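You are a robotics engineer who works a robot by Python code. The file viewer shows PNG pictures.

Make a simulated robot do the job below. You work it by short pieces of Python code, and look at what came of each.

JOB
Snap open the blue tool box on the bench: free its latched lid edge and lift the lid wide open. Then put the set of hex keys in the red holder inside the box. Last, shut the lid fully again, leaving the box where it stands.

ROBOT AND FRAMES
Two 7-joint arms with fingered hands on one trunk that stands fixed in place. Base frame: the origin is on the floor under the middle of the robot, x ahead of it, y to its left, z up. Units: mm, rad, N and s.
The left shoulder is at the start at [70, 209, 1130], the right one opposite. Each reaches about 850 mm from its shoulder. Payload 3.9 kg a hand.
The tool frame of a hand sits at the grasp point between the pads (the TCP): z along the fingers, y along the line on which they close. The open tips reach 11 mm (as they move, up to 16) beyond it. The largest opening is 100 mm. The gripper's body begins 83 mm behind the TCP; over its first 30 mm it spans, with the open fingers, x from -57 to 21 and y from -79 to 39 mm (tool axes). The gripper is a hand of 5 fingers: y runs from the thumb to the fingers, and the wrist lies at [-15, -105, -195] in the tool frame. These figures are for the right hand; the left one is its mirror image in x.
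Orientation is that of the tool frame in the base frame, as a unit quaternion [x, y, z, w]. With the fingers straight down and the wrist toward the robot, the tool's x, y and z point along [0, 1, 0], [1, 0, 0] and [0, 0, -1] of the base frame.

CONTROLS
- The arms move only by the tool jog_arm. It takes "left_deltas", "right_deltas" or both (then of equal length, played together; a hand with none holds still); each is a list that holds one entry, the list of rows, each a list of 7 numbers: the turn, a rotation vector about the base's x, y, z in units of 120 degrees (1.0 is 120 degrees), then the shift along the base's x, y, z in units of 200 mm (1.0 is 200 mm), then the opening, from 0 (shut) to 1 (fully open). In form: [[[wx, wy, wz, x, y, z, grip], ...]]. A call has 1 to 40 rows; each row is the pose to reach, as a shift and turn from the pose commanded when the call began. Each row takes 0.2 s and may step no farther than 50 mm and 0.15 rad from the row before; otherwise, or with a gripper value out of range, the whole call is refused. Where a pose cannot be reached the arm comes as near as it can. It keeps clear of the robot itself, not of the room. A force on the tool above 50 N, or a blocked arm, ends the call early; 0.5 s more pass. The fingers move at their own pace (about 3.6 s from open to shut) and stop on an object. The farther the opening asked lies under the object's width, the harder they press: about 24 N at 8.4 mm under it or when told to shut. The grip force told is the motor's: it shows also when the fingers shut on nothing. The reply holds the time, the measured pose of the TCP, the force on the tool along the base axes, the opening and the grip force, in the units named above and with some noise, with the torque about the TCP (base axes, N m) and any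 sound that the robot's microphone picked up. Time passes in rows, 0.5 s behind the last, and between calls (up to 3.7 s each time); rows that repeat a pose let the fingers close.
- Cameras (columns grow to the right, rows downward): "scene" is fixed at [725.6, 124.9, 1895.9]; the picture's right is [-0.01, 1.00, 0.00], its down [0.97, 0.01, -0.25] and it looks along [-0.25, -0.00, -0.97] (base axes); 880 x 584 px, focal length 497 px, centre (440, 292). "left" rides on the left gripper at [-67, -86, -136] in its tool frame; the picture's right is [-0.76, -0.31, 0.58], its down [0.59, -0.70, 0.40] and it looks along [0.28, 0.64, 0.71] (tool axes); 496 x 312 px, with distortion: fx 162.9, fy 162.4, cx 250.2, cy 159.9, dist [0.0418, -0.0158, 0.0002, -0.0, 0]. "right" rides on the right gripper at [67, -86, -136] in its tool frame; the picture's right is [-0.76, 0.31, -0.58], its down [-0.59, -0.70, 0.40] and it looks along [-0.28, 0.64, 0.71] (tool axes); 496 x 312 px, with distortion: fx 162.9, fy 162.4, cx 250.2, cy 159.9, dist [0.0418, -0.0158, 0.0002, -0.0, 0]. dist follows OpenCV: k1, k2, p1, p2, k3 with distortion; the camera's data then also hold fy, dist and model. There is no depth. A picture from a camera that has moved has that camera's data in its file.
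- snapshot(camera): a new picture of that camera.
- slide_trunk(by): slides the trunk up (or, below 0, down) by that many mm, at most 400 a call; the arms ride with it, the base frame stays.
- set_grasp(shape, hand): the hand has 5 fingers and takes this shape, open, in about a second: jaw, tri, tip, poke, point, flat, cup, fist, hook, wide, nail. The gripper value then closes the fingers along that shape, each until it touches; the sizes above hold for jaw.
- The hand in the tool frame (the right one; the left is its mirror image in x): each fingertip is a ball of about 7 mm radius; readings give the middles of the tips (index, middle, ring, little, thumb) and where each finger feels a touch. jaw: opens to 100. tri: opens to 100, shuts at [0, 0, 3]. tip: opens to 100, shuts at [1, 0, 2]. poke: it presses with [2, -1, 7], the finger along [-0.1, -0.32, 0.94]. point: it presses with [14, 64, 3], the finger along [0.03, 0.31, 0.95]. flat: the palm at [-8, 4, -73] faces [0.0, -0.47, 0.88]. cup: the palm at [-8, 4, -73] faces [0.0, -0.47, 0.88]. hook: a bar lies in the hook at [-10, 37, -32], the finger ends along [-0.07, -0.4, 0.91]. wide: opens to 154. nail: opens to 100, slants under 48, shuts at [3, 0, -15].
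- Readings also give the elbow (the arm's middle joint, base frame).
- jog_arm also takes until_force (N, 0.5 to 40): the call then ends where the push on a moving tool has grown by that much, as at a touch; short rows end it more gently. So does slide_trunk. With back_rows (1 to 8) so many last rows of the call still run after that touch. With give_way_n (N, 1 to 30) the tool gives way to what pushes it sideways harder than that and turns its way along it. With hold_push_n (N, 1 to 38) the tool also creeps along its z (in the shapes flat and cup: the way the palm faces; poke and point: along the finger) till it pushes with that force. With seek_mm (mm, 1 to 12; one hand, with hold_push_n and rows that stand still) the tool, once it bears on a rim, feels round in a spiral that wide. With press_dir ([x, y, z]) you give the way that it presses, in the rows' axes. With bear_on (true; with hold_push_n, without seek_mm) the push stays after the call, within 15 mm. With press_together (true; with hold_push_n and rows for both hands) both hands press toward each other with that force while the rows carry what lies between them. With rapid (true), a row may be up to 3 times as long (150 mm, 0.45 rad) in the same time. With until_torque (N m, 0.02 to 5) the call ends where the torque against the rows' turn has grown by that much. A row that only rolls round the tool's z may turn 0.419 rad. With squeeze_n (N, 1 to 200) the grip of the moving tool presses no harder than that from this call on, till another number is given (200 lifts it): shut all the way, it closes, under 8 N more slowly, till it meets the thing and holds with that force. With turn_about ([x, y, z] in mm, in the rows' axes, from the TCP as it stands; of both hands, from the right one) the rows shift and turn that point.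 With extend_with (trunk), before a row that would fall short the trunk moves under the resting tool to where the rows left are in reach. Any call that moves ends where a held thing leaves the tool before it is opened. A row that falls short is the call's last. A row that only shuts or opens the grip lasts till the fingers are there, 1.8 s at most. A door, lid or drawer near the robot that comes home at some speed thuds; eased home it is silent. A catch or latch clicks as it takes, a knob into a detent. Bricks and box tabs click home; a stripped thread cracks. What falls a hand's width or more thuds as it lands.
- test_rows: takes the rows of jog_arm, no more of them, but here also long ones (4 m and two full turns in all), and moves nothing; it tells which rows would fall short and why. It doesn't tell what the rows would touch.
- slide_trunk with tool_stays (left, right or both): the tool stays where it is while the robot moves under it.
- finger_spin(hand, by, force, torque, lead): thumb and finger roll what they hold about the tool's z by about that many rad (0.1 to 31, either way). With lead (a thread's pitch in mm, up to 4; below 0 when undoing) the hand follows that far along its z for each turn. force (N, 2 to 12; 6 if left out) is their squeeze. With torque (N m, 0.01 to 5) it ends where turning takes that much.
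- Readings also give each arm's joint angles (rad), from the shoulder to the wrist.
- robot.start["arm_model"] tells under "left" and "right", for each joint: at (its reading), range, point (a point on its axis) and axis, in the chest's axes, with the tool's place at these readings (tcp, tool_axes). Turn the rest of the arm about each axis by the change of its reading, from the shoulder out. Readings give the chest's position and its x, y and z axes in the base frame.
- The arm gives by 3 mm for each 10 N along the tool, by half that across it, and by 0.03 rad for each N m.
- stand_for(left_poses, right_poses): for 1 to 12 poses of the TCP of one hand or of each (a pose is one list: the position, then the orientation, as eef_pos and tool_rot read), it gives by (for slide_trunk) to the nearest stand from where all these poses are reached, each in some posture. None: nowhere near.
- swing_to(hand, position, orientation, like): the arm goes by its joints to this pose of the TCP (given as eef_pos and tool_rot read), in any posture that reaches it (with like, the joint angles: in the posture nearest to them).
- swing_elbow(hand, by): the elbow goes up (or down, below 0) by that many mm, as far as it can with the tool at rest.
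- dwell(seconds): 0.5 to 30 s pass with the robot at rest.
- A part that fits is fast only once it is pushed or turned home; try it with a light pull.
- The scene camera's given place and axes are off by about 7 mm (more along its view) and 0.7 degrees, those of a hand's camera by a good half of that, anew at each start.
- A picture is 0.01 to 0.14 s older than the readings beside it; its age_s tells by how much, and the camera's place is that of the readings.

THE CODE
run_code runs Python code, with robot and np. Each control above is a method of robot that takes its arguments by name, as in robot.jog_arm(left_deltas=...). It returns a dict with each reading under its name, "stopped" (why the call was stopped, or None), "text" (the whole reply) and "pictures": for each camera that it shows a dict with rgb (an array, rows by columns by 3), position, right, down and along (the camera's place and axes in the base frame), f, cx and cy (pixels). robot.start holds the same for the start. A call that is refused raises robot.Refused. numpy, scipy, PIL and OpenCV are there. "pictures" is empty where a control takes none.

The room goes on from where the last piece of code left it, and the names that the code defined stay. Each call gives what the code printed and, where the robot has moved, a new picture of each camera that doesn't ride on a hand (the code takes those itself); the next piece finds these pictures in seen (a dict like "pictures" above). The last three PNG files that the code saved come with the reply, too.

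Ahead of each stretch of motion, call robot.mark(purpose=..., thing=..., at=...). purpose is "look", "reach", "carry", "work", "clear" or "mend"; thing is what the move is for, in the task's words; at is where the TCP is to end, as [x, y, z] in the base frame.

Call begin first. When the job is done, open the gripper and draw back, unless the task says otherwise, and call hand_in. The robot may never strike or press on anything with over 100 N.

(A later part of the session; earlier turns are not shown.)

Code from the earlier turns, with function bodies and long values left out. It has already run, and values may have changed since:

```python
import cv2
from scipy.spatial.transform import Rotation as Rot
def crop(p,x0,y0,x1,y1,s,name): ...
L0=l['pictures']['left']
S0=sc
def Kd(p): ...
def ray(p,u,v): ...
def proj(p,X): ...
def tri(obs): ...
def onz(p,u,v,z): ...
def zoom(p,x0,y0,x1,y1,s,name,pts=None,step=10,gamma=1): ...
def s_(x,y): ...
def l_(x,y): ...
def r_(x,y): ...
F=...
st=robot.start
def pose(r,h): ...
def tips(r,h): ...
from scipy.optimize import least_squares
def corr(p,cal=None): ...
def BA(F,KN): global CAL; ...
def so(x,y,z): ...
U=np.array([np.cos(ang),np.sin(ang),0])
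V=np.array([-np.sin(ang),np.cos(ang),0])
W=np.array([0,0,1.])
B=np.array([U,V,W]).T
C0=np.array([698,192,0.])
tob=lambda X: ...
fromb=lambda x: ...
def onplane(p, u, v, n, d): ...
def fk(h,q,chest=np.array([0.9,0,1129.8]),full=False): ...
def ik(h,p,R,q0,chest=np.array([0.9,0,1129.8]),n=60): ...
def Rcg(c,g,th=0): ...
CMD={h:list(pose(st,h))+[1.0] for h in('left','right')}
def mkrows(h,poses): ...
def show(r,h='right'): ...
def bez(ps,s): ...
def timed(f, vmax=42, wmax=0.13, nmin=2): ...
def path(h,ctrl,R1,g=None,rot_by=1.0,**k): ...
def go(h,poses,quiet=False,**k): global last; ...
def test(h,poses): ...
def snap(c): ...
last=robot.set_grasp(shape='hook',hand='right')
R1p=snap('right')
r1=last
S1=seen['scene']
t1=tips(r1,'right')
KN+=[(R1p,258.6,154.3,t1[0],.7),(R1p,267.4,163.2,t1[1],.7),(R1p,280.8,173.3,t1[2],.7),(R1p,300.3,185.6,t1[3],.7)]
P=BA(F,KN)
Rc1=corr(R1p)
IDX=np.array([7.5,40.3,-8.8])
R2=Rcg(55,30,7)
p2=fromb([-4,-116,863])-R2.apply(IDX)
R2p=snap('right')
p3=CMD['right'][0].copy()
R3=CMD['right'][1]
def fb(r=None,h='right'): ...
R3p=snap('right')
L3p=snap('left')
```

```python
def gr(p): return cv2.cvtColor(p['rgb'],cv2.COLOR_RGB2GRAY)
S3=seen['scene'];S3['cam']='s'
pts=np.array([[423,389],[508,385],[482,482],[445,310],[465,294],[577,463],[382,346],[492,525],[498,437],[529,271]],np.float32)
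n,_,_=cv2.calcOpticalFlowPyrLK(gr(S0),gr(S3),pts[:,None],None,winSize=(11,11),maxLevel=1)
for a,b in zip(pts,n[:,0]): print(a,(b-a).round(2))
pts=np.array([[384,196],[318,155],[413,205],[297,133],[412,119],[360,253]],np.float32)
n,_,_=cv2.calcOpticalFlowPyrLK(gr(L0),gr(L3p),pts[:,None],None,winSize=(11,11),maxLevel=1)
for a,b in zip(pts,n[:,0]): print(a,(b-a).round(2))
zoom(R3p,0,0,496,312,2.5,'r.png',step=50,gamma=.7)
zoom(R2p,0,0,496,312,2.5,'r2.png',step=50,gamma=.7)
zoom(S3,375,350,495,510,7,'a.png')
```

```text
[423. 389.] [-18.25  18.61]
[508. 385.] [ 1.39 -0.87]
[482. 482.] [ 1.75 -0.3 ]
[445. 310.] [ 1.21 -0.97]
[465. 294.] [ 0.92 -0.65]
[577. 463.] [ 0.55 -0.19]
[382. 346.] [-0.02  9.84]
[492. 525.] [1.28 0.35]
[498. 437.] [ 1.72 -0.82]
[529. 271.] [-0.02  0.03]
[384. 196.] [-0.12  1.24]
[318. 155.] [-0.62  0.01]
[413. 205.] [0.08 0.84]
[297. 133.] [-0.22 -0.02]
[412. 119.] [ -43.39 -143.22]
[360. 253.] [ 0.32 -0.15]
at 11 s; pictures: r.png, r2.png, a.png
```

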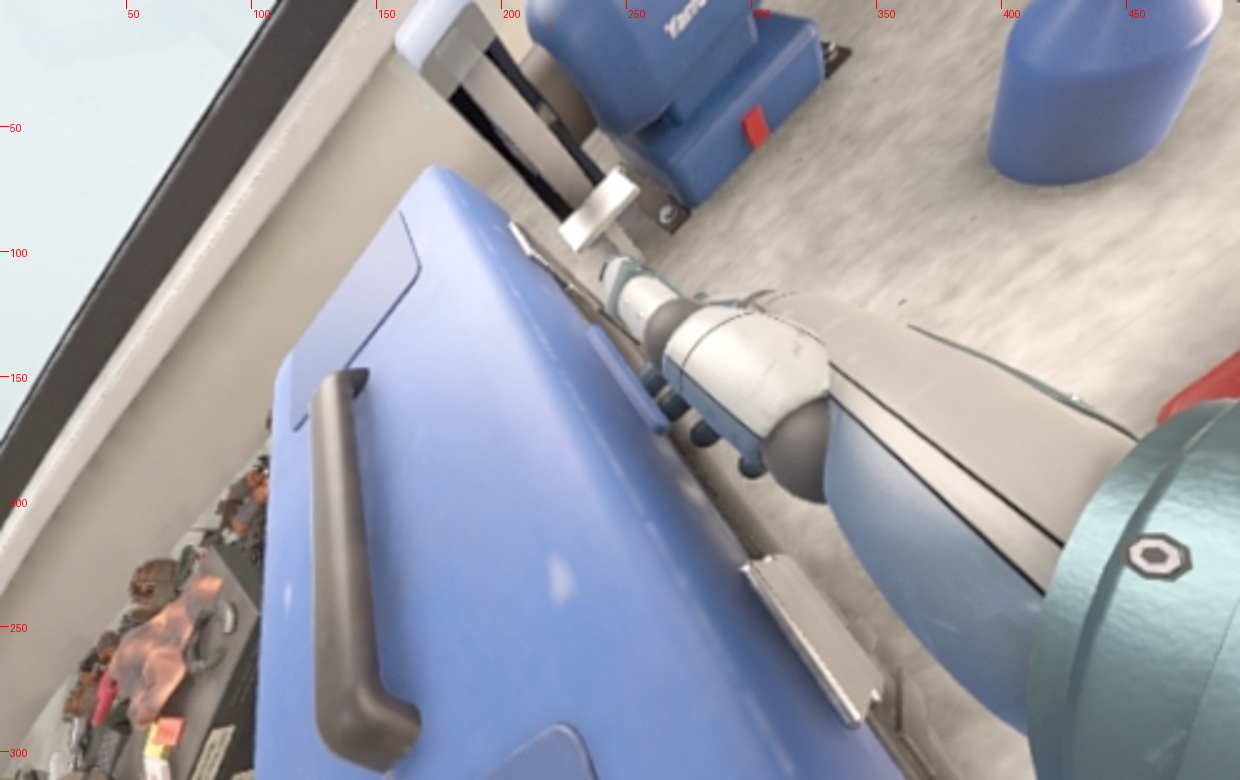

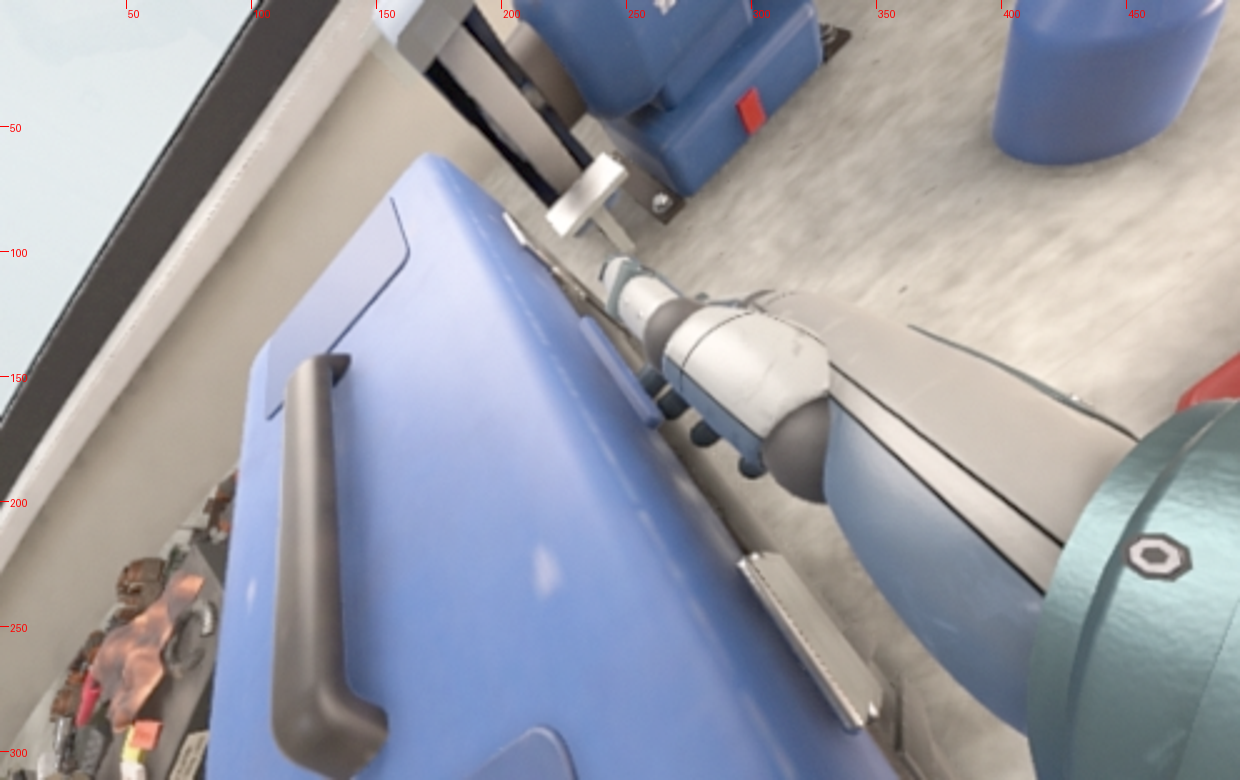

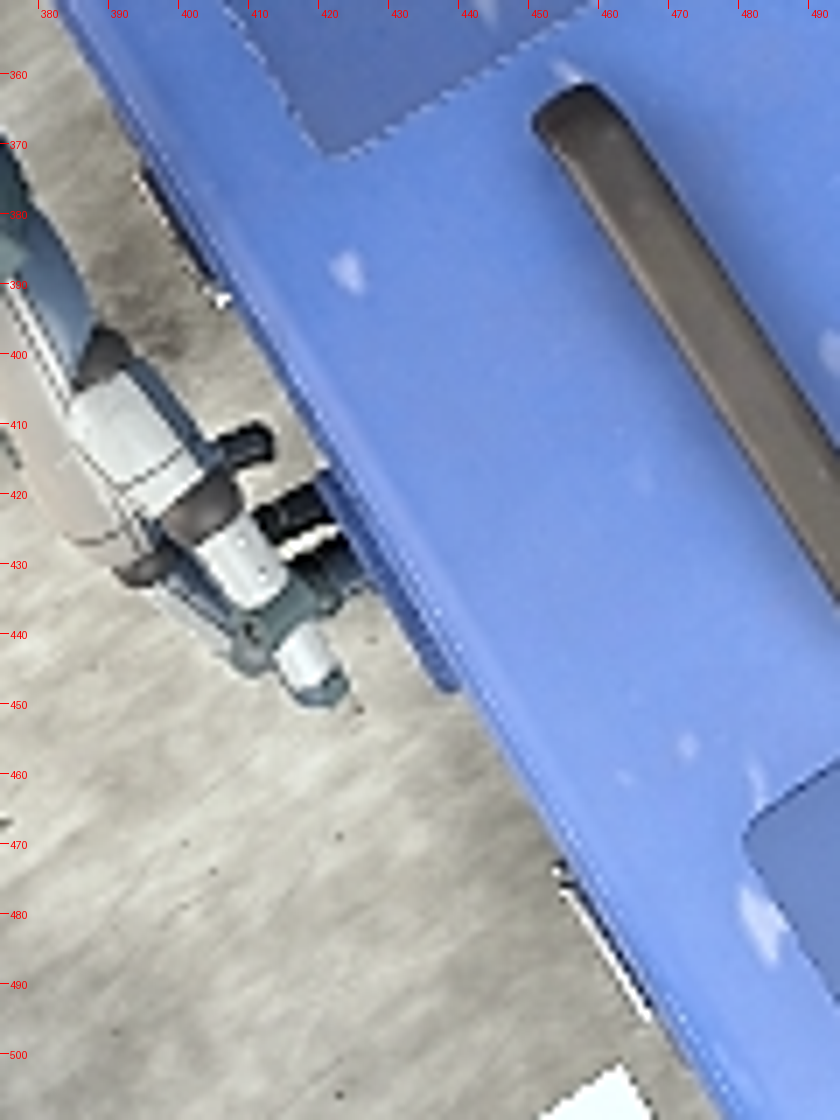

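```python
HV,HZ=102.,876.
def lidpt(u,r,n,th):
    t=np.radians(th); return fromb([u,HV-r*np.cos(t)+n*np.sin(t),HZ+r*np.sin(t)+n*np.cos(t)])
IDX=np.array([8.7,40.3,-8.6])
print(tob(CMD['right'][0]+CMD['right'][1].apply(IDX)),tob(lidpt(-4,212.5,-7,3)))
from scipy.interpolate import PchipInterpolator as PI
rf=PI([3,10,16,28,50,120],[212.5,211.5,209,203,201,201]);hf=PI([3,14,30,50,80,120],[7,16,25,33,43,55])
def arcpose(th,n=-7):
    R=Rcg(55,30,float(hf(th)));return (lidpt(-4,float(rf(th)),n,th)-R.apply(IDX),R,1.)
ths=[4.2,6,8.3,11,14,17.5,21.5,26,30.5,35,39.5,43.5,47,49,50,49.2]
ps=[arcpose(t) for t in ths]
T=np.array(last['right_fingertips'])
for t,(p,R,g) in zip(ths[:7],ps): print(t,tob(p+R.apply(T[:4]))[:,1:].tolist())
test('right',ps+[arcpose(t) for t in range(55,116,5)])
```

```text
[  -4.1 -112.   881. ] [  -4.  -110.6  880.1]
4.2 [[-109.8, 885.4], [-110.7, 865.2], [-113.9, 854.5], [-121.9, 849.0]]
6 [[-109.3, 892.0], [-110.6, 871.9], [-114.1, 861.2], [-122.4, 856.0]]
8.3 [[-108.0, 900.4], [-110.1, 880.3], [-114.0, 869.8], [-122.4, 864.9]]
11 [[-106.0, 910.2], [-108.9, 890.2], [-113.1, 879.8], [-121.7, 875.2]]
14 [[-102.7, 920.7], [-106.3, 900.8], [-111.0, 890.7], [-119.7, 886.4]]
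17.5 [[-98.0, 932.7], [-102.4, 912.9], [-107.4, 902.9], [-116.3, 899.0]]
21.5 [[-91.4, 945.6], [-96.6, 926.1], [-102.0, 916.3], [-111.1, 912.8]]
29 right hand would fall short: row 29 (row 29: joint 2 at its end (1 is at the shoulder); short by 9.0 mm and 0.017 rad; no clear posture reaches the last pose from here; it does with the tool turned by [0.262, -0.052, 0.035] rad about the base axes; with extend_with the robot looks for a place from which the rows are in reach)
right fingertips at the last pose, as now bent (base frame): [[593.0, 341.0, 1063.0], [597.0, 327.0, 1049.0], [588.0, 309.0, 1044.0], [573.0, 288.0, 1046.0], [600.0, 361.0, 1109.0]]
at 11 s; pictures: scene
```

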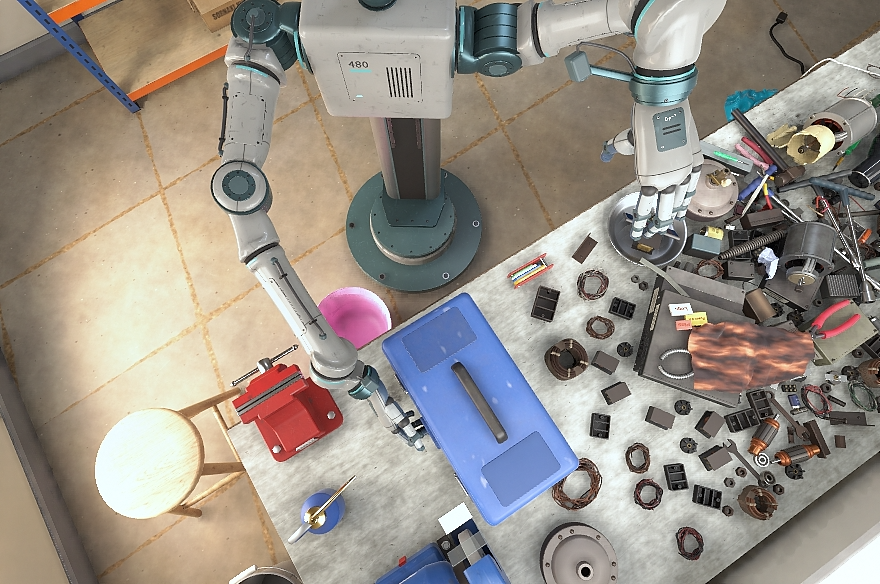

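```python
robot.mark(purpose='work',thing='lid of the blue tool box',at=[float(x) for x in arcpose(100)[0]])
go('right',ps);print(tob(tips(last,'right')),fb())
R4p=snap('right');r4=last;zoom(corr(R4p),0,0,496,312,2.5,'r.png',tips(last,'right'),step=50,gamma=.7)
L4p=snap('left');zoom(L4p,270,50,496,280,4,'l.png')
```

```text
t 14.5 stopped None
   right_eef_pos: [672.7, 170.8, 1019.1]
   right_tool_rot: [0.729, 0.57, 0.242, -0.291]
   right_contact_force: [0.2, -0.7, -1.3]
   right_moment: [0.02, 0.03, -0.02]
   right_width: 40.1
   right_finger_force: 0.0
   right_shape: hook
   right_fingertips: [[7.7, 40.2, -9.3], [-10.2, 44.7, -3.2], [-29.4, 38.5, -8.7], [-48.2, 28.7, -22.7], [49.2, 48.6, -39.2]]
   right_touch: [[13.1, 36.5, -10.5], -, -, -, -]
   right_joint angles: [2.145, -0.059, 0.75, 1.175, -0.836, -0.405, 1.623]
   right_elbow: [323.3, -172.4, 1270.4]
   right joints allow a turn about the tool's z of: [0.873, -0.698]
   trunk travel left (down, up): [-773.0, 67.0]
   chest position: [0.2, -0.6, 1129.9]
   err [-0.2  2.6  1.7] 0.006
[[  -3.7  -33.2 1025. ]
 [  -8.4  -40.8 1007.8]
 [ -26.1  -48.2  999.5]
 [ -49.6  -57.7  998. ]
 [  14.   -37.6 1073.5]] [-0.2 -0.7 -1.3]
at 15 s; pictures: scene, r.png, l.png
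```

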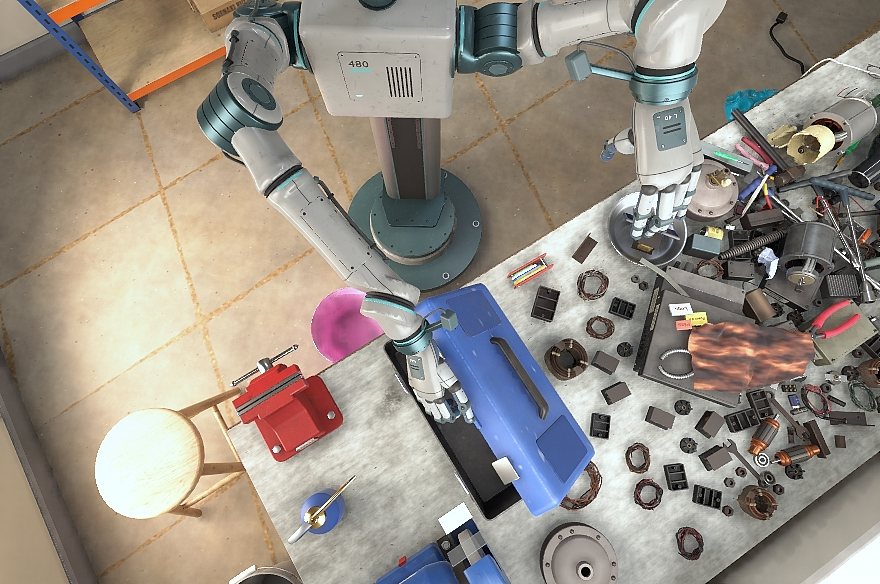

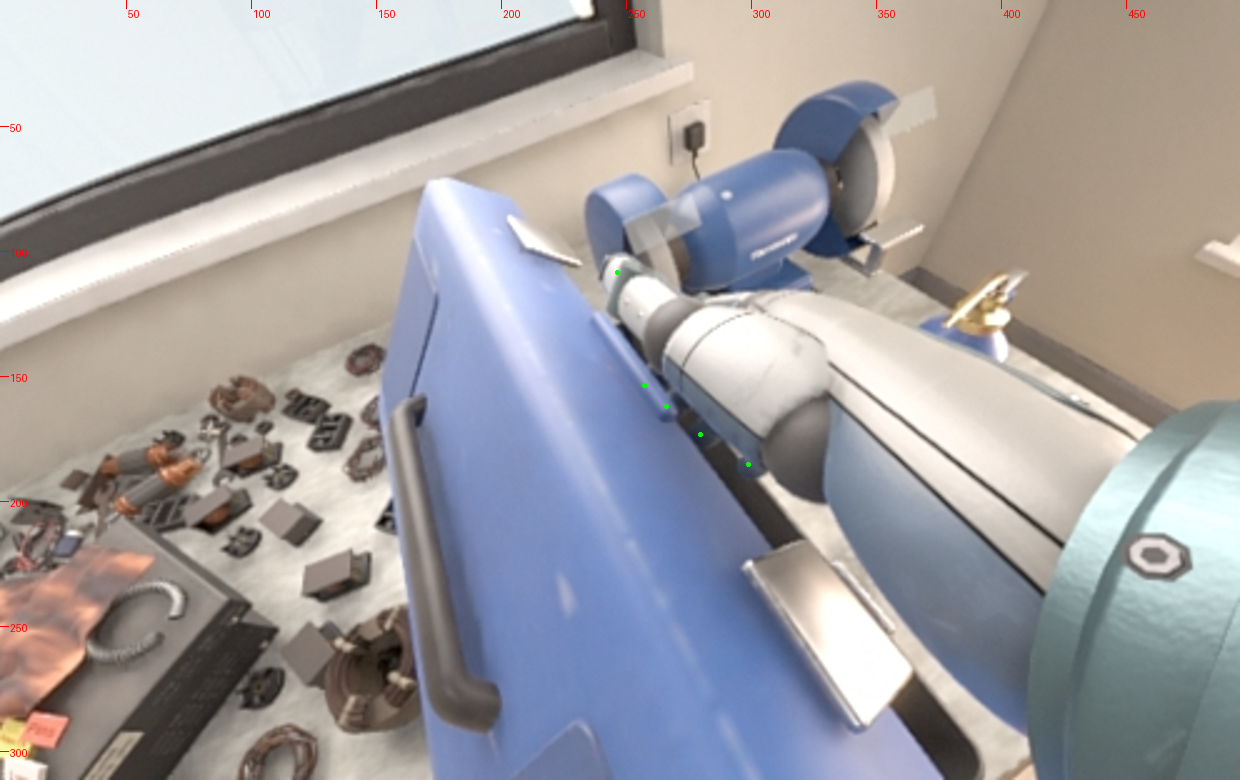

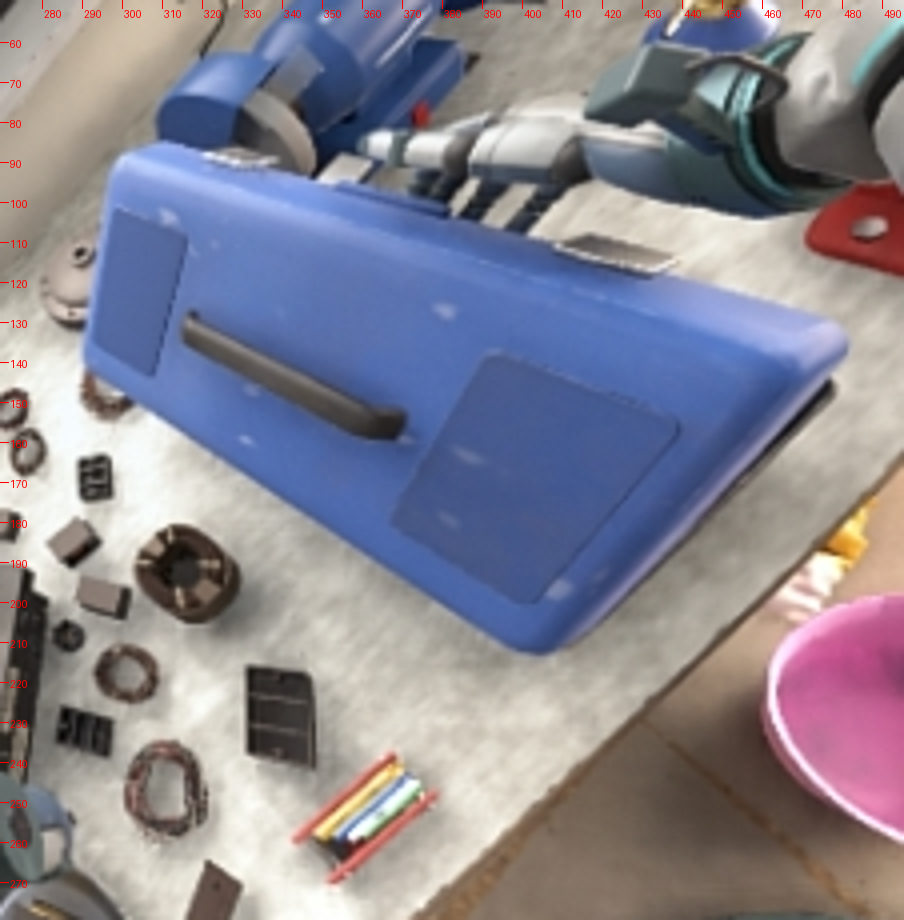

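```python
robot.mark(purpose='look',thing='lid of the blue tool box',at=[float(x) for x in arcpose(47.3)[0]])
go('right',[arcpose(48.2),arcpose(47.3)]);print(tob(tips(last,'right')),fb())
L5p=snap('left');zoom(L5p,270,50,496,280,4,'l.png')
S4=seen['scene'];S4['cam']='s';S5=snap('scene')
def shift(a,b,x0,y0,x1,y1):
    A=gr(a).astype(np.float32)[y0:y1,x0:x1];Bb=gr(b).astype(np.float32)[y0:y1,x0:x1]
    return cv2.findTransformECC(A,Bb,np.eye(2,3,dtype=np.float32),cv2.MOTION_TRANSLATION,(3,100,1e-6),None,3)[1][:,2]
print(shift(S4,S5,485,330,555,425),shift(L4p,L5p,310,120,380,165))
```

```text
t 15.4 stopped None
   right_eef_pos: [674.6, 165.3, 1013.2]
   right_tool_rot: [0.728, 0.567, 0.243, -0.3]
   right_contact_force: [0.0, 0.1, -0.8]
   right_moment: [0.06, 0.05, -0.04]
   right_width: 40.1
   right_finger_force: 0.0
   right_shape: hook
   right_fingertips: [[7.9, 41.1, -8.9], [-10.2, 44.7, -3.2], [-29.4, 38.5, -8.7], [-48.2, 28.7, -22.7], [49.2, 48.6, -39.2]]
   right_touch: [[12.6, 37.7, -11.5], -, -, -, -]
   right_joint angles: [2.128, -0.042, 0.757, 1.176, -0.833, -0.396, 1.607]
   right_elbow: [323.4, -176.7, 1262.9]
   right joints allow a turn about the tool's z of: [0.873, -0.698]
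   trunk travel left (down, up): [-773.0, 67.0]
   chest position: [0.0, -0.4, 1129.9]
   err [-1.  1. -0.] 0.005
[[  -4.3  -39.2 1018.3]
 [  -9.8  -46.2 1001.2]
 [ -27.5  -53.4  992.7]
 [ -51.   -63.   991.1]
 [  12.5  -44.3 1067. ]] [ 0.1  0.1 -0.8]
[-1.1877115   0.68890226] [ 0.6936774  -0.87409073]
at 15 s; pictures: scene, l.png
```

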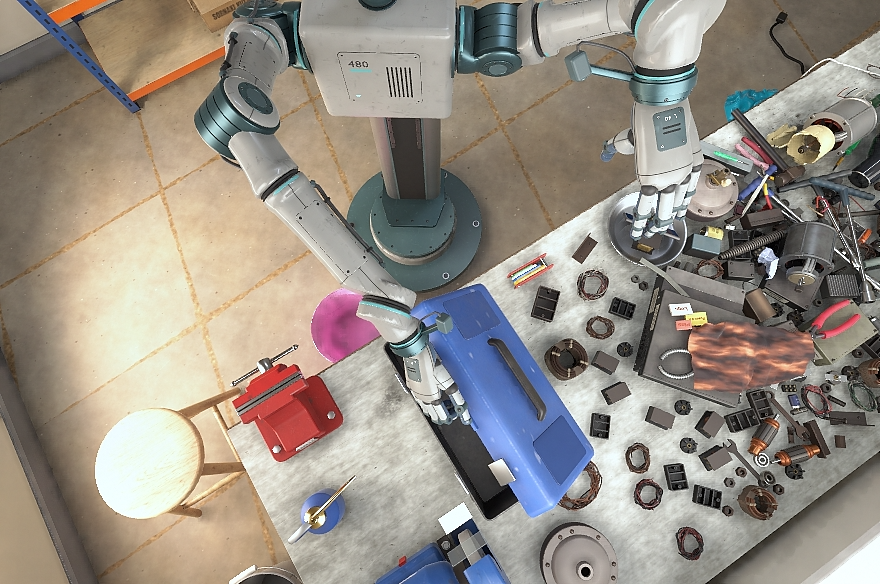

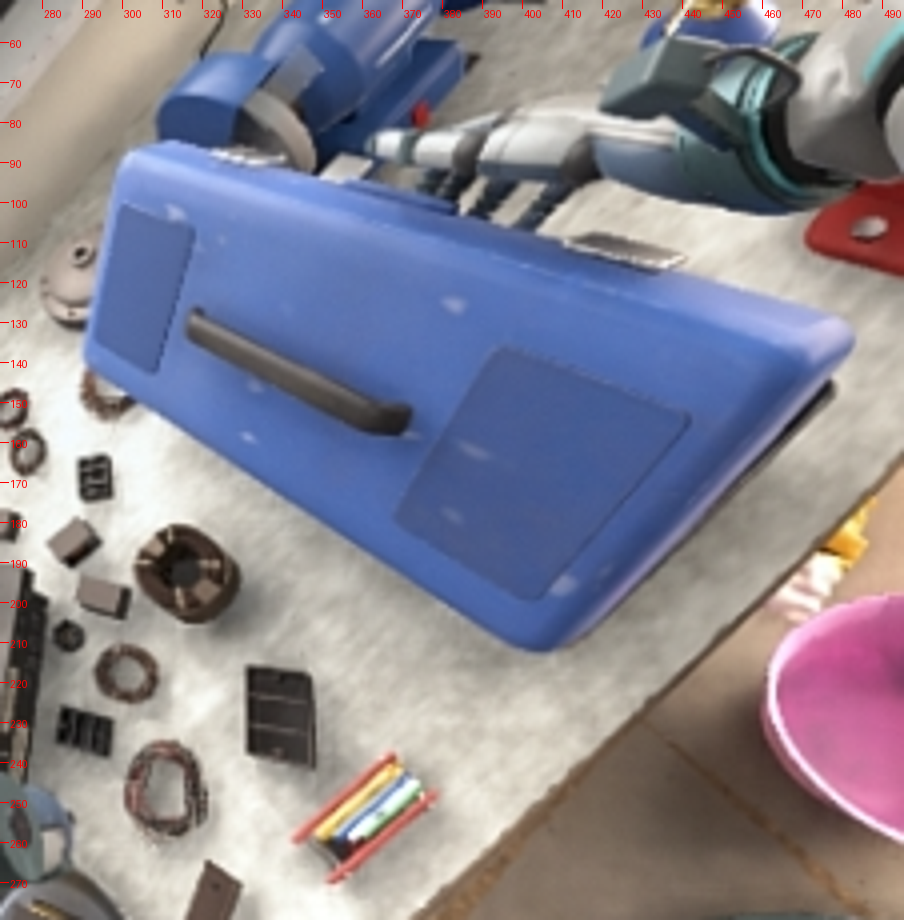

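```python
r5=last
R5p=snap('right')
zoom(S5,440,270,610,520,4.5,'a.png')
zoom(R5p,120,60,380,312,4.5,'r.png',gamma=.8)
zoom(L5p,285,85,455,215,7,'l.png')
```

```text
at 15 s; pictures: a.png, r.png, l.png
```

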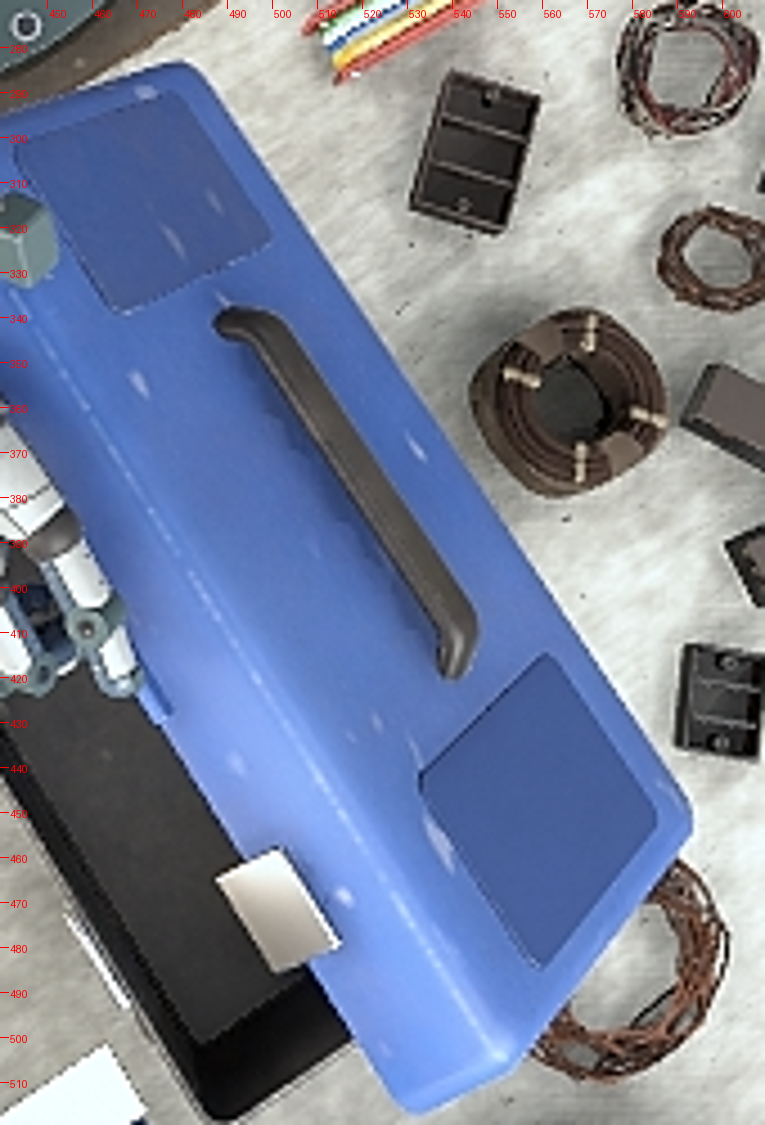

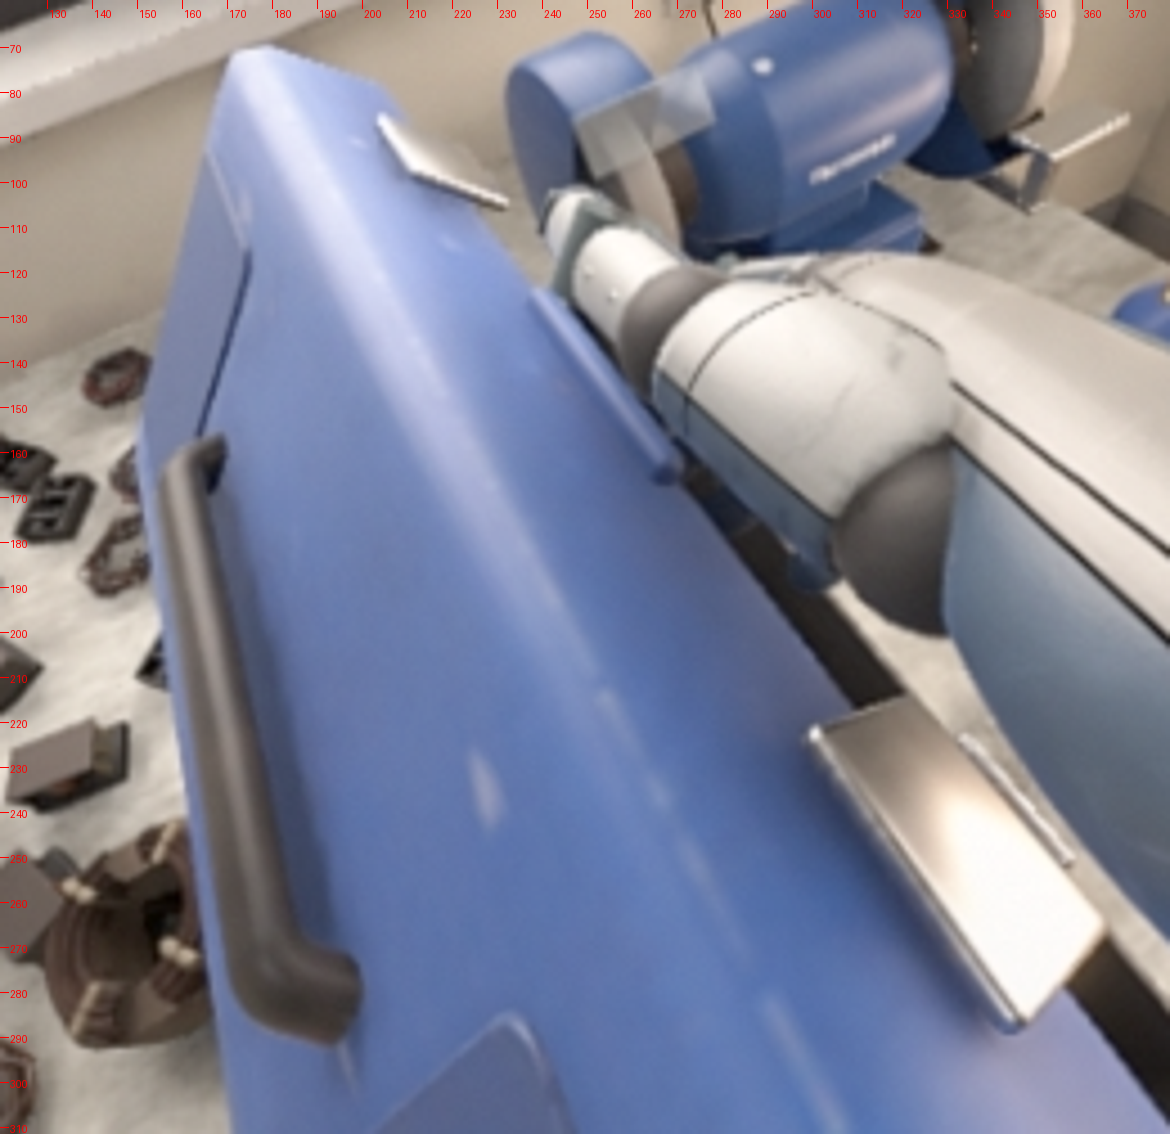

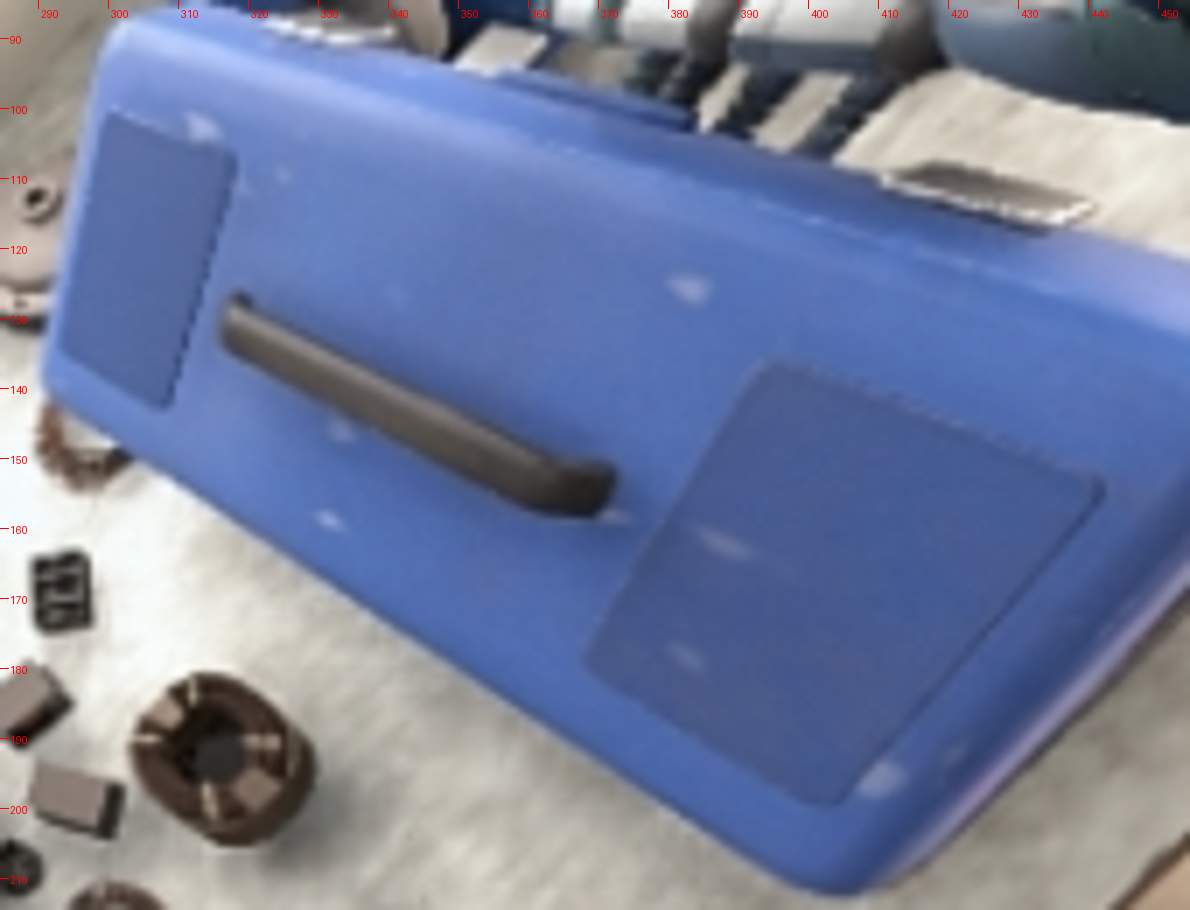

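```python
s5=lambda x,y:(S5,440+x/4.5-.5,270+y/4.5-.5)
r5_=lambda x,y:(R5p,120+x/4.5-.5,60+y/4.5-.5)
l5=lambda x,y:(L5p,285+x/7-.5,85+y/7-.5)
G={'spotA':[s5(141,385),r5_(486,790),l5(689,289)],'spotB':[s5(175,240),l5(727,545)],'spotC':[s5(213,201),l5(687,657)],'spotD':[s5(417,449),l5(329,521)],'spotE':[s5(145,92),l5(882,779)],'spotF':[s5(441,843),l5(202,127),r5_(243,215)],
'p1':[s5(119,316),r5_(515,1008),l5(762,358)],'q1':[s5(416,782),r5_(251,255),l5(238,151)],'q2':[s5(549,650),l5(168,412)],'p2':[s5(273,238),l5(581,662)],
'tabN':[r5_(668,468),l5(692,118)],'tabF':[r5_(538,292),s5(163,720),l5(500,76)],'lat1a':[r5_(1018,1023),l5(1055,222)],'lat1b':[r5_(815,733),l5(884,180)],'lat2a':[s5(282,848),r5_(410,168)],'lat2b':[s5(340,943),r5_(382,118)]}
for k,v in G.items(): F[k+'5']=v
F['footN5']=[s5(229,324),r5_(335,995),l5(595,490)];F['footF5']=[s5(452,666),r5_(213,460)]
F['lat2c5']=[s5(218,879),r5_(508,206)]
F['stator'].append(r5_(165,910))
P=BA(F,KN)
for k in G: print(k,tob(P[k]),tob(P[k+'5']))
A=np.array([tob(P[k]) for k in G]);A5=np.array([tob(P[k+'5']) for k in G])
def rs(x):
    h=np.array([0,x[0],x[1]]);ax=np.array([-1,-x[3],0]);ax/=np.linalg.norm(ax)
    return (Rot.from_rotvec(ax*np.radians(x[2])).apply(A-h)+h-A5).ravel()
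s=least_squares(rs,[102,876,48,0],loss='soft_l1');print(s.x,np.std(s.fun))
HV,HZ,TH=s.x[:3]
def tolid(X,th):
    b=(np.array(X)-C0)@B;t=np.radians(th);a=HV-b[...,1];z=b[...,2]-HZ
    return np.stack([b[...,0],a*np.cos(t)+z*np.sin(t),-a*np.sin(t)+z*np.cos(t)],-1).round(1)
for k in list(G)+['footN','footF','lat2c']: print(k,tolid(P[k+'5'],TH))
# handle silhouette tangents in the (r,n) plane
def sil(p,u,v,th):
    o,w=ray(corr(p),u,v);a=tolid(o,th)[1:];b=tolid(o+w*1000,th)[1:];d=(b-a)/np.linalg.norm(b-a);nn=np.array([-d[1],d[0]]);return nn,nn@a
sl=[sil(*s5(344,478),TH),sil(*s5(373,460),TH),sil(*r5_(196,700),TH),sil(*r5_(246,690),TH),sil(*l5(380,430),TH),sil(*l5(402,382),TH),
sil(S0,375+688/7-.5,350+382/7-.5,0),sil(S0,375+762/7-.5,350+335/7-.5,0),sil(*l_(400,262),0),sil(*l_(412,228),0),sil(R1p,281/2.5-.5,600/2.5-.5,0),sil(R1p,328/2.5-.5,600/2.5-.5,0)]
def rs2(x): return [abs(nn@x[:2]-d)-np.hypot(nn[0]*x[2],nn[1]*x[3]) for nn,d in sl]
s=least_squares(rs2,[106,72,9,7],loss='soft_l1');print(s.x,np.round(s.fun,1))
for k in ['hex1','hex2','hex3','hex4','ring1','ring2','tray','tray2','bolt']: print(k,P[k])
```

```text
rms 0.6219499823545733 {'s': array([-2.7709, -2.357 ,  2.3423, -0.0091, -0.0047, -0.0102]), 'l': array([-6.3770e-01, -2.2971e+00,  1.6727e+00,  5.2000e-03, -5.0000e-03,
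        6.0000e-04]), 'r': array([-6.5260e-01,  2.8483e+00,  2.5139e+00, -7.5000e-03,  4.6000e-03,
        1.2000e-03])}
spotA [-74.1 -77.  929.6] [ -72.1   22.8 1041.3]
spotB [-118.4   -7.3  930.6] [-117.5   72.6  993. ]
spotC [-126.5   34.8  932.2] [-125.6  100.9  962.1]
spotD [  5.3  63.1 929.6] [  6.6 118.3 940.4]
spotE [-183.1   40.2  930.5] [-181.9  103.5  957.2]
spotF [124.  -74.3 929.7] [ 125.2   25.  1039. ]
p1 [-101.4  -66.2  928.9] [ -99.1   31.6 1033.8]
q1 [103.5 -67.2 929.8] [ 102.9   28.2 1038.6]
q2 [103.5  59.  929.5] [102.5 115.6 945.8]
p2 [-101.3   59.   927.4] [-100.4  116.7  945.7]
tabN [ -34.3 -111.1  881.7] [ -30.6  -36.8 1034.2]
tabF [  34.1 -112.7  880.7] [  35.7  -36.8 1035.7]
lat1a [-130.7 -112.3  897.5] [-130.4  -26.8 1043.7]
lat1b [ -92.4 -110.1  894.3] [ -90.9  -27.7 1040.8]
lat2a [  89.5 -112.8  897.5] [  94.4  -25.6 1048.2]
lat2b [ 131.1 -111.9  895.1] [ 132.4  -27.4 1045.7]
[ 1.03834775e+02  8.70362218e+02  4.64830023e+01 -5.48951322e-03] 1.555514909482118
spotA [-72.1 179.8  58.9]
spotB [-117.5  110.4   61.8]
spotC [-125.6   68.5   61.1]
spotD [ 6.6 40.8 58.7]
spotE [-181.9   63.2   59.5]
spotF [125.2 176.6  58.9]
p1 [-99.1 168.3  60.1]
q1 [102.9 174.1  61. ]
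q2 [102.5  46.6  60.5]
p2 [-100.4   45.8   61.2]
tabN [-30.6 215.6  10.8]
tabF [ 35.7 216.7  11.9]
lat1a [-130.4  215.6   24.6]
lat1b [-90.9 214.2  22. ]
lat2a [ 94.4 218.1  28.6]
lat2b [132.4 217.5  25.6]
footN [-76.2 108.9  61.5]
footF [ 81.1 110.3  60.6]
lat2c [ 94.1 216.9  -7. ]
[107.70362543  72.45389621  10.43689329   5.43519201] [-0.7 -0.5 -1.5  0.3  0.1  0.  -1.2  3.8 -1.9  1.4  0.9  0.8]
hex1 [402.6 272.3 753.6]
hex2 [431.2 288.2 762.4]
hex3 [350.4 360.2 770.3]
hex4 [376.8 376.5 770.3]
ring1 [418.8 472.1 758.1]
ring2 [521.  484.4 757.8]
tray [467.1 359.6 757.7]
tray2 [740.6 473.6 756.8]
bolt [988.6 138.1 760.6]
at 15 s; pictures: none, as the robot has not moved
```

```python
def Rleft(k,th,lag=0):
    k=np.radians(k);z=np.array([np.sin(k),0,-np.cos(k)]);y=np.array([0,1.,0])
    return Rot.from_rotvec(-U*np.radians(th-lag))*Rot.from_matrix(B@np.array([np.cross(y,z),y,z]).T)
def hpose(th,k=25,u=-40,n=74,r=108.5,g=1.): return (lidpt(u,r,n,th),Rleft(k,th),g)
for k in (15,30):
    print('k',k)
    tgt=hpose(TH,k); ps=path('left',[tgt[0]-tgt[1].apply([0,0,150]),tgt[0]],tgt[1],rot_by=.8)
    q=st['left_joint angles']
    for i,(p,R,g) in enumerate(ps):
        q,e,pts=ik('left',p,R.as_matrix(),q)
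        if i%3==0: print(tob(p),q.round(2),round(e,3),pts[3].round(),tob(pts[5]))
    for th in list(range(45,116,5))+list(range(115,-1,-5)):
        p,R,g=hpose(th,k);q,e,pts=ik('left',p,R.as_matrix(),q)
        if th%15==0: print(th,q.round(2),round(e,3),pts[3].round(),pts[5].round(),tob(pts[5]))
    test('left',ps+[hpose(t,k) for t in (60,75,90,105,112,100,85,70,55,40,25,10,0)])
print('right wrist',tob(fk('right',r5['right_joint angles'],full=True)[2][5]),'cam',tob(R5p['position']))
def Rdown(az,tx=0,ty=0):
    a=np.radians(az);y=np.array([np.cos(a),np.sin(a),0]);z=np.array([0,0,-1.])
    return Rot.from_matrix(np.array([np.cross(y,z),y,z]).T)*Rot.from_euler('YX',[ty,tx],degrees=True)
for ty in (0,15,30):
    R=Rdown(31,0,ty);print(ty,robot.stand_for(right_poses=[[391.,324.,765.]+list(map(float,R.as_quat()))])['text'])
    for dz in (0,-100,-200):
        q,e,pts=ik('right',np.array([391,324,765.]),R.as_matrix(),r5['right_joint angles'],np.array([0,0,1130+dz]),200);print(dz,q.round(2),round(e,3),pts[3].round(),pts[5].round())
R=Rdown(34);print(robot.stand_for(right_poses=[list(map(float,fromb([-60,0,770])))+list(map(float,R.as_quat()))])['text'])
```

```text
k 15
[-123.3  270.4 1294.7] [ 2.96  1.11  0.99  1.66 -0.64 -2.2   1.53] 0.0 [ 114.  456. 1275.] [-220.5  312.  1490. ]
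[-111.4  247.7 1244.2] [ 2.95  1.13  0.88  1.75 -0.7  -2.12  1.88] 0.0 [ 117.  459. 1268.] [-202.1  287.2 1443.1]
[ -98.5  221.7 1192.3] [ 2.91  1.11  0.77  1.81 -0.74 -2.01  2.24] 0.0 [ 126.  457. 1268.] [-181.4  261.8 1394.3]
[ -86.   194.8 1144.5] [ 2.84  1.07  0.69  1.82 -0.76 -1.87  2.57] 0.0 [ 139.  452. 1272.] [-161.4  238.5 1348.8]
[ -73.7  167.1 1101.1] [ 2.75  1.01  0.64  1.81 -0.76 -1.71  2.88] 0.0 [ 157.  443. 1277.] [-143.2  216.8 1306.1]
[ -61.7  138.6 1062. ] [ 2.8   0.75  0.36  1.78 -0.62 -1.32  3.  ] 0.0 [ 170.  398. 1325.] [-127.5  195.9 1266.2]
[ -43.6   92.5 1009.5] [ 2.63  0.52  0.28  1.69 -0.49 -1.03  3.  ] 0.0 [ 220.  345. 1337.] [-108.6  153.9 1212.8]
45 [ 2.58  0.46  0.29  1.64 -0.46 -1.03  3.  ] 0.0 [ 235.  330. 1335.] [ 535.  246. 1204.] [-104.9  135.5 1204.2]
60 [ 2.71  0.75  0.2   1.81 -0.58 -0.81  2.86] 0.0 [ 187.  401. 1313.] [ 488.  317. 1185.] [-105.   220.8 1184.7]
75 [ 2.87  1.09  0.06  1.91 -0.67 -0.68  2.69] 0.0 [ 135.  463. 1252.] [ 445.  381. 1144.] [-105.   298.2 1143.7]
90 [ 2.97  1.03 -0.29  1.92  0.27 -0.5   1.66] 0.0 [ 123.  461. 1262.] [ 409.  435. 1084.] [-104.9  362.3 1084.1]
105 [ 2.97  1.21 -0.43  1.84  0.72 -0.69  1.2 ] 0.001 [ 113.  483. 1213.] [ 383.  473. 1010.] [-105.   408.7 1009.9]
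105 [ 2.95  1.2  -0.43  1.84  0.74 -0.69  1.18] 0.0 [ 115.  482. 1215.] [ 383.  473. 1010.] [-105.   408.8 1009.9]
90 [ 2.88  0.87 -0.32  1.92  0.7  -0.56  1.36] 0.0 [ 145.  435. 1295.] [ 409.  435. 1084.] [-105.   362.3 1084.1]
75 [ 2.79  0.49 -0.25  1.91  0.69 -0.57  1.61] 0.0 [ 184.  350. 1356.] [ 445.  381. 1144.] [-105.   298.2 1143.7]
60 [ 2.71  0.12 -0.23  1.81  0.68 -0.7   1.91] 0.0 [ 218.  249. 1376.] [ 488.  317. 1185.] [-105.   220.8 1184.7]
45 [ 2.59 -0.17 -0.25  1.64  0.64 -0.91  2.22] 0.0 [ 245.  166. 1357.] [ 535.  246. 1204.] [-105.   135.5 1204.2]
30 [ 2.42 -0.36 -0.3   1.39  0.6  -1.18  2.52] 0.0 [ 272.  116. 1317.] [ 584.  174. 1201.] [-105.    48.  1201.1]
15 [ 2.2  -0.4  -0.3   1.05  0.49 -1.52  2.83] 0.001 [ 305.  104. 1265.] [ 631.  104. 1175.] [-105.   -35.6 1175.5]
0 [ 1.89 -0.4  -0.42  0.61  0.54 -1.92  3.  ] 0.068 [ 336.  107. 1188.] [ 666.   55. 1134.] [-103.1  -95.6 1133.5]
33 left hand would fall short: row 31, 32, 33 (row 31: the arm would meet the robot's body; short by 15.0 mm and 0.14 rad; no clear posture reaches the last pose from here; with extend_with the robot looks for a place from which the rows are in reach)
left fingertips at the last pose, as now bent (base frame): [[642.0, 215.0, 946.0], [628.0, 208.0, 938.0], [613.0, 199.0, 938.0], [599.0, 184.0, 954.0], [701.0, 118.0, 942.0]]
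k 30
[-124.5  270.3 1294.8] [ 2.97  1.12  0.99  1.67 -0.64 -2.2   1.53] 0.0 [ 113.  457. 1274.] [-222.5  312.6 1489.5]
[-120.8  246.6 1244.9] [ 2.97  1.17  0.91  1.83 -0.73 -2.12  1.92] 0.0 [ 112.  465. 1258.] [-219.8  291.3 1438.6]
[-114.5  220.4 1193.9] [ 2.95  1.19  0.8   1.94 -0.82 -2.02  2.33] 0.0 [ 115.  469. 1250.] [-215.3  267.1 1386.2]
[-105.7  194.3 1147.5] [ 2.91  1.17  0.72  2.01 -0.9  -1.89  2.72] 0.0 [ 123.  466. 1252.] [-209.   242.  1338.2]
[ -94.4  168.2 1105.7] [ 2.97  0.98  0.47  2.03 -0.93 -1.57  3.  ] 0.009 [ 127.  441. 1294.] [-198.6  215.7 1295.4]
[ -80.7  142.2 1068.4] [ 2.97  0.43  0.14  1.96 -0.64 -0.98  3.  ] 0.047 [ 146.  325. 1384.] [-179.4  181.3 1257.2]
[ -59.5  108.8 1027. ] [ 2.84  0.11  0.02  1.92 -0.31 -0.66  3.  ] 0.0 [ 185.  240. 1394.] [-170.   153.4 1214.5]
45 [ 2.68  0.04  0.03  1.79 -0.26 -0.64  3.  ] 0.0 [ 225.  219. 1375.] [ 507.  207. 1188.] [-150.5  119.2 1187.9]
60 [ 2.79  0.3  -0.04  1.97 -0.36 -0.37  2.84] 0.0 [ 193.  294. 1378.] [ 461.  275. 1173.] [-150.5  200.8 1173.1]
75 [ 2.89  0.64 -0.14  2.07 -0.47 -0.17  2.65] 0.0 [ 156.  384. 1344.] [ 419.  338. 1138.] [-150.5  275.9 1137.7]
90 [ 2.97  0.86 -0.34  2.1   1.09 -0.2   0.95] 0.0 [ 130.  434. 1302.] [ 384.  390. 1084.] [-150.4  339.2 1084.1]
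105 [ 2.96  1.05 -0.49  2.04  1.39 -0.51  0.7 ] 0.0 [ 120.  466. 1253.] [ 358.  429. 1016.] [-150.5  386.5 1015.9]
105 [ 2.96  1.05 -0.49  2.04  1.39 -0.51  0.7 ] 0.0 [ 120.  466. 1253.] [ 358.  429. 1016.] [-150.5  386.5 1015.9]
90 [ 2.92  0.76 -0.35  2.1   1.35 -0.3   0.8 ] 0.0 [ 143.  415. 1320.] [ 384.  390. 1084.] [-150.5  339.2 1084. ]
75 [ 2.81  0.29 -0.27  2.07  1.27 -0.34  1.21] 0.0 [ 187.  298. 1380.] [ 419.  338. 1138.] [-150.5  275.9 1137.7]
60 [ 2.71 -0.2  -0.3   1.97  1.15 -0.53  1.73] 0.0 [ 216.  161. 1376.] [ 461.  275. 1173.] [-150.5  200.8 1173.1]
45 [ 2.63 -0.4  -0.28  1.79  0.74 -0.68  2.28] 0.0 [ 228.  104. 1349.] [ 507.  207. 1188.] [-150.5  119.2 1187.9]
30 [ 2.52 -0.4  -0.17  1.55  0.26 -0.91  2.82] 0.0 [ 251.  101. 1329.] [ 553.  139. 1181.] [-150.5   36.5 1181.1]
15 [ 2.33 -0.4  -0.14  1.27  0.13 -1.24  3.  ] 0.069 [ 285.  100. 1292.] [ 596.   89. 1160.] [-141.6  -28.9 1159.9]
0 [ 2.09 -0.4  -0.18  0.94  0.12 -1.54  3.  ] 0.199 [ 318.  101. 1236.] [ 635.   57. 1128.] [-127.8  -77.4 1127.7]
34 left hand would fall short: row 14, 15, 16, 17, 18, 19, 24, 31, 32, 33, 34 (row 14: joint 1, 7 at its end (1 is at the shoulder); short by 16.0 mm and 0.122 rad; the last pose is in reach with the trunk moved by -150.0 mm; with extend_with the robot looks for a place from which the rows are in reach)
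left fingertips at the last pose, as now bent (base frame): [[642.0, 214.0, 948.0], [630.0, 209.0, 936.0], [615.0, 200.0, 931.0], [599.0, 183.0, 941.0], [701.0, 118.0, 942.0]]
right wrist [-195.8  -56.8 1156.9] cam [-111.3   -1.4 1170.7]
0 by: -100.0
0 [ 1.27 -0.4   1.29  1.2  -2.06 -1.31  1.72] 0.001 [ 310.  -70. 1047.] [309. 257. 960.]
-100 [ 1.67 -0.4   1.3   1.34 -1.71 -1.31  1.78] 0.001 [ 324.  -70. 1046.] [309. 257. 960.]
-200 [ 2.08 -0.4   1.31  1.36 -1.33 -1.2   1.68] 0.0 [ 296.  -70. 1047.] [309. 257. 960.]
15 by: -100.0
0 [ 1.62 -0.4   0.98  1.32  0.77  0.74 -1.54] 0.0 [ 326.  -73. 1127.] [334. 214. 949.]
-100 [ 2.02 -0.4   1.03  1.47 -1.66 -0.66  1.92] 0.0 [ 307.  -73. 1126.] [334. 214. 949.]
-200 [ 2.41 -0.4   1.04  1.5  -1.1  -0.54  1.57] 0.0 [ 252.  -73. 1109.] [334. 214. 949.]
30 by: -100.0
0 [ 1.73 -0.4   0.8   1.38  0.47  0.36 -0.76] 0.0 [ 327.  -76. 1150.] [358. 175. 926.]
-100 [ 2.11 -0.4   0.86  1.54  0.78  0.25 -0.74] 0.0 [ 300.  -75. 1146.] [358. 175. 926.]
-200 [ 2.45 -0.37  0.92  1.6  -1.11 -0.12  1.54] 0.0 [ 250.  -82. 1118.] [358. 175. 926.]
by: -100.0
at 15 s; pictures: scene
```

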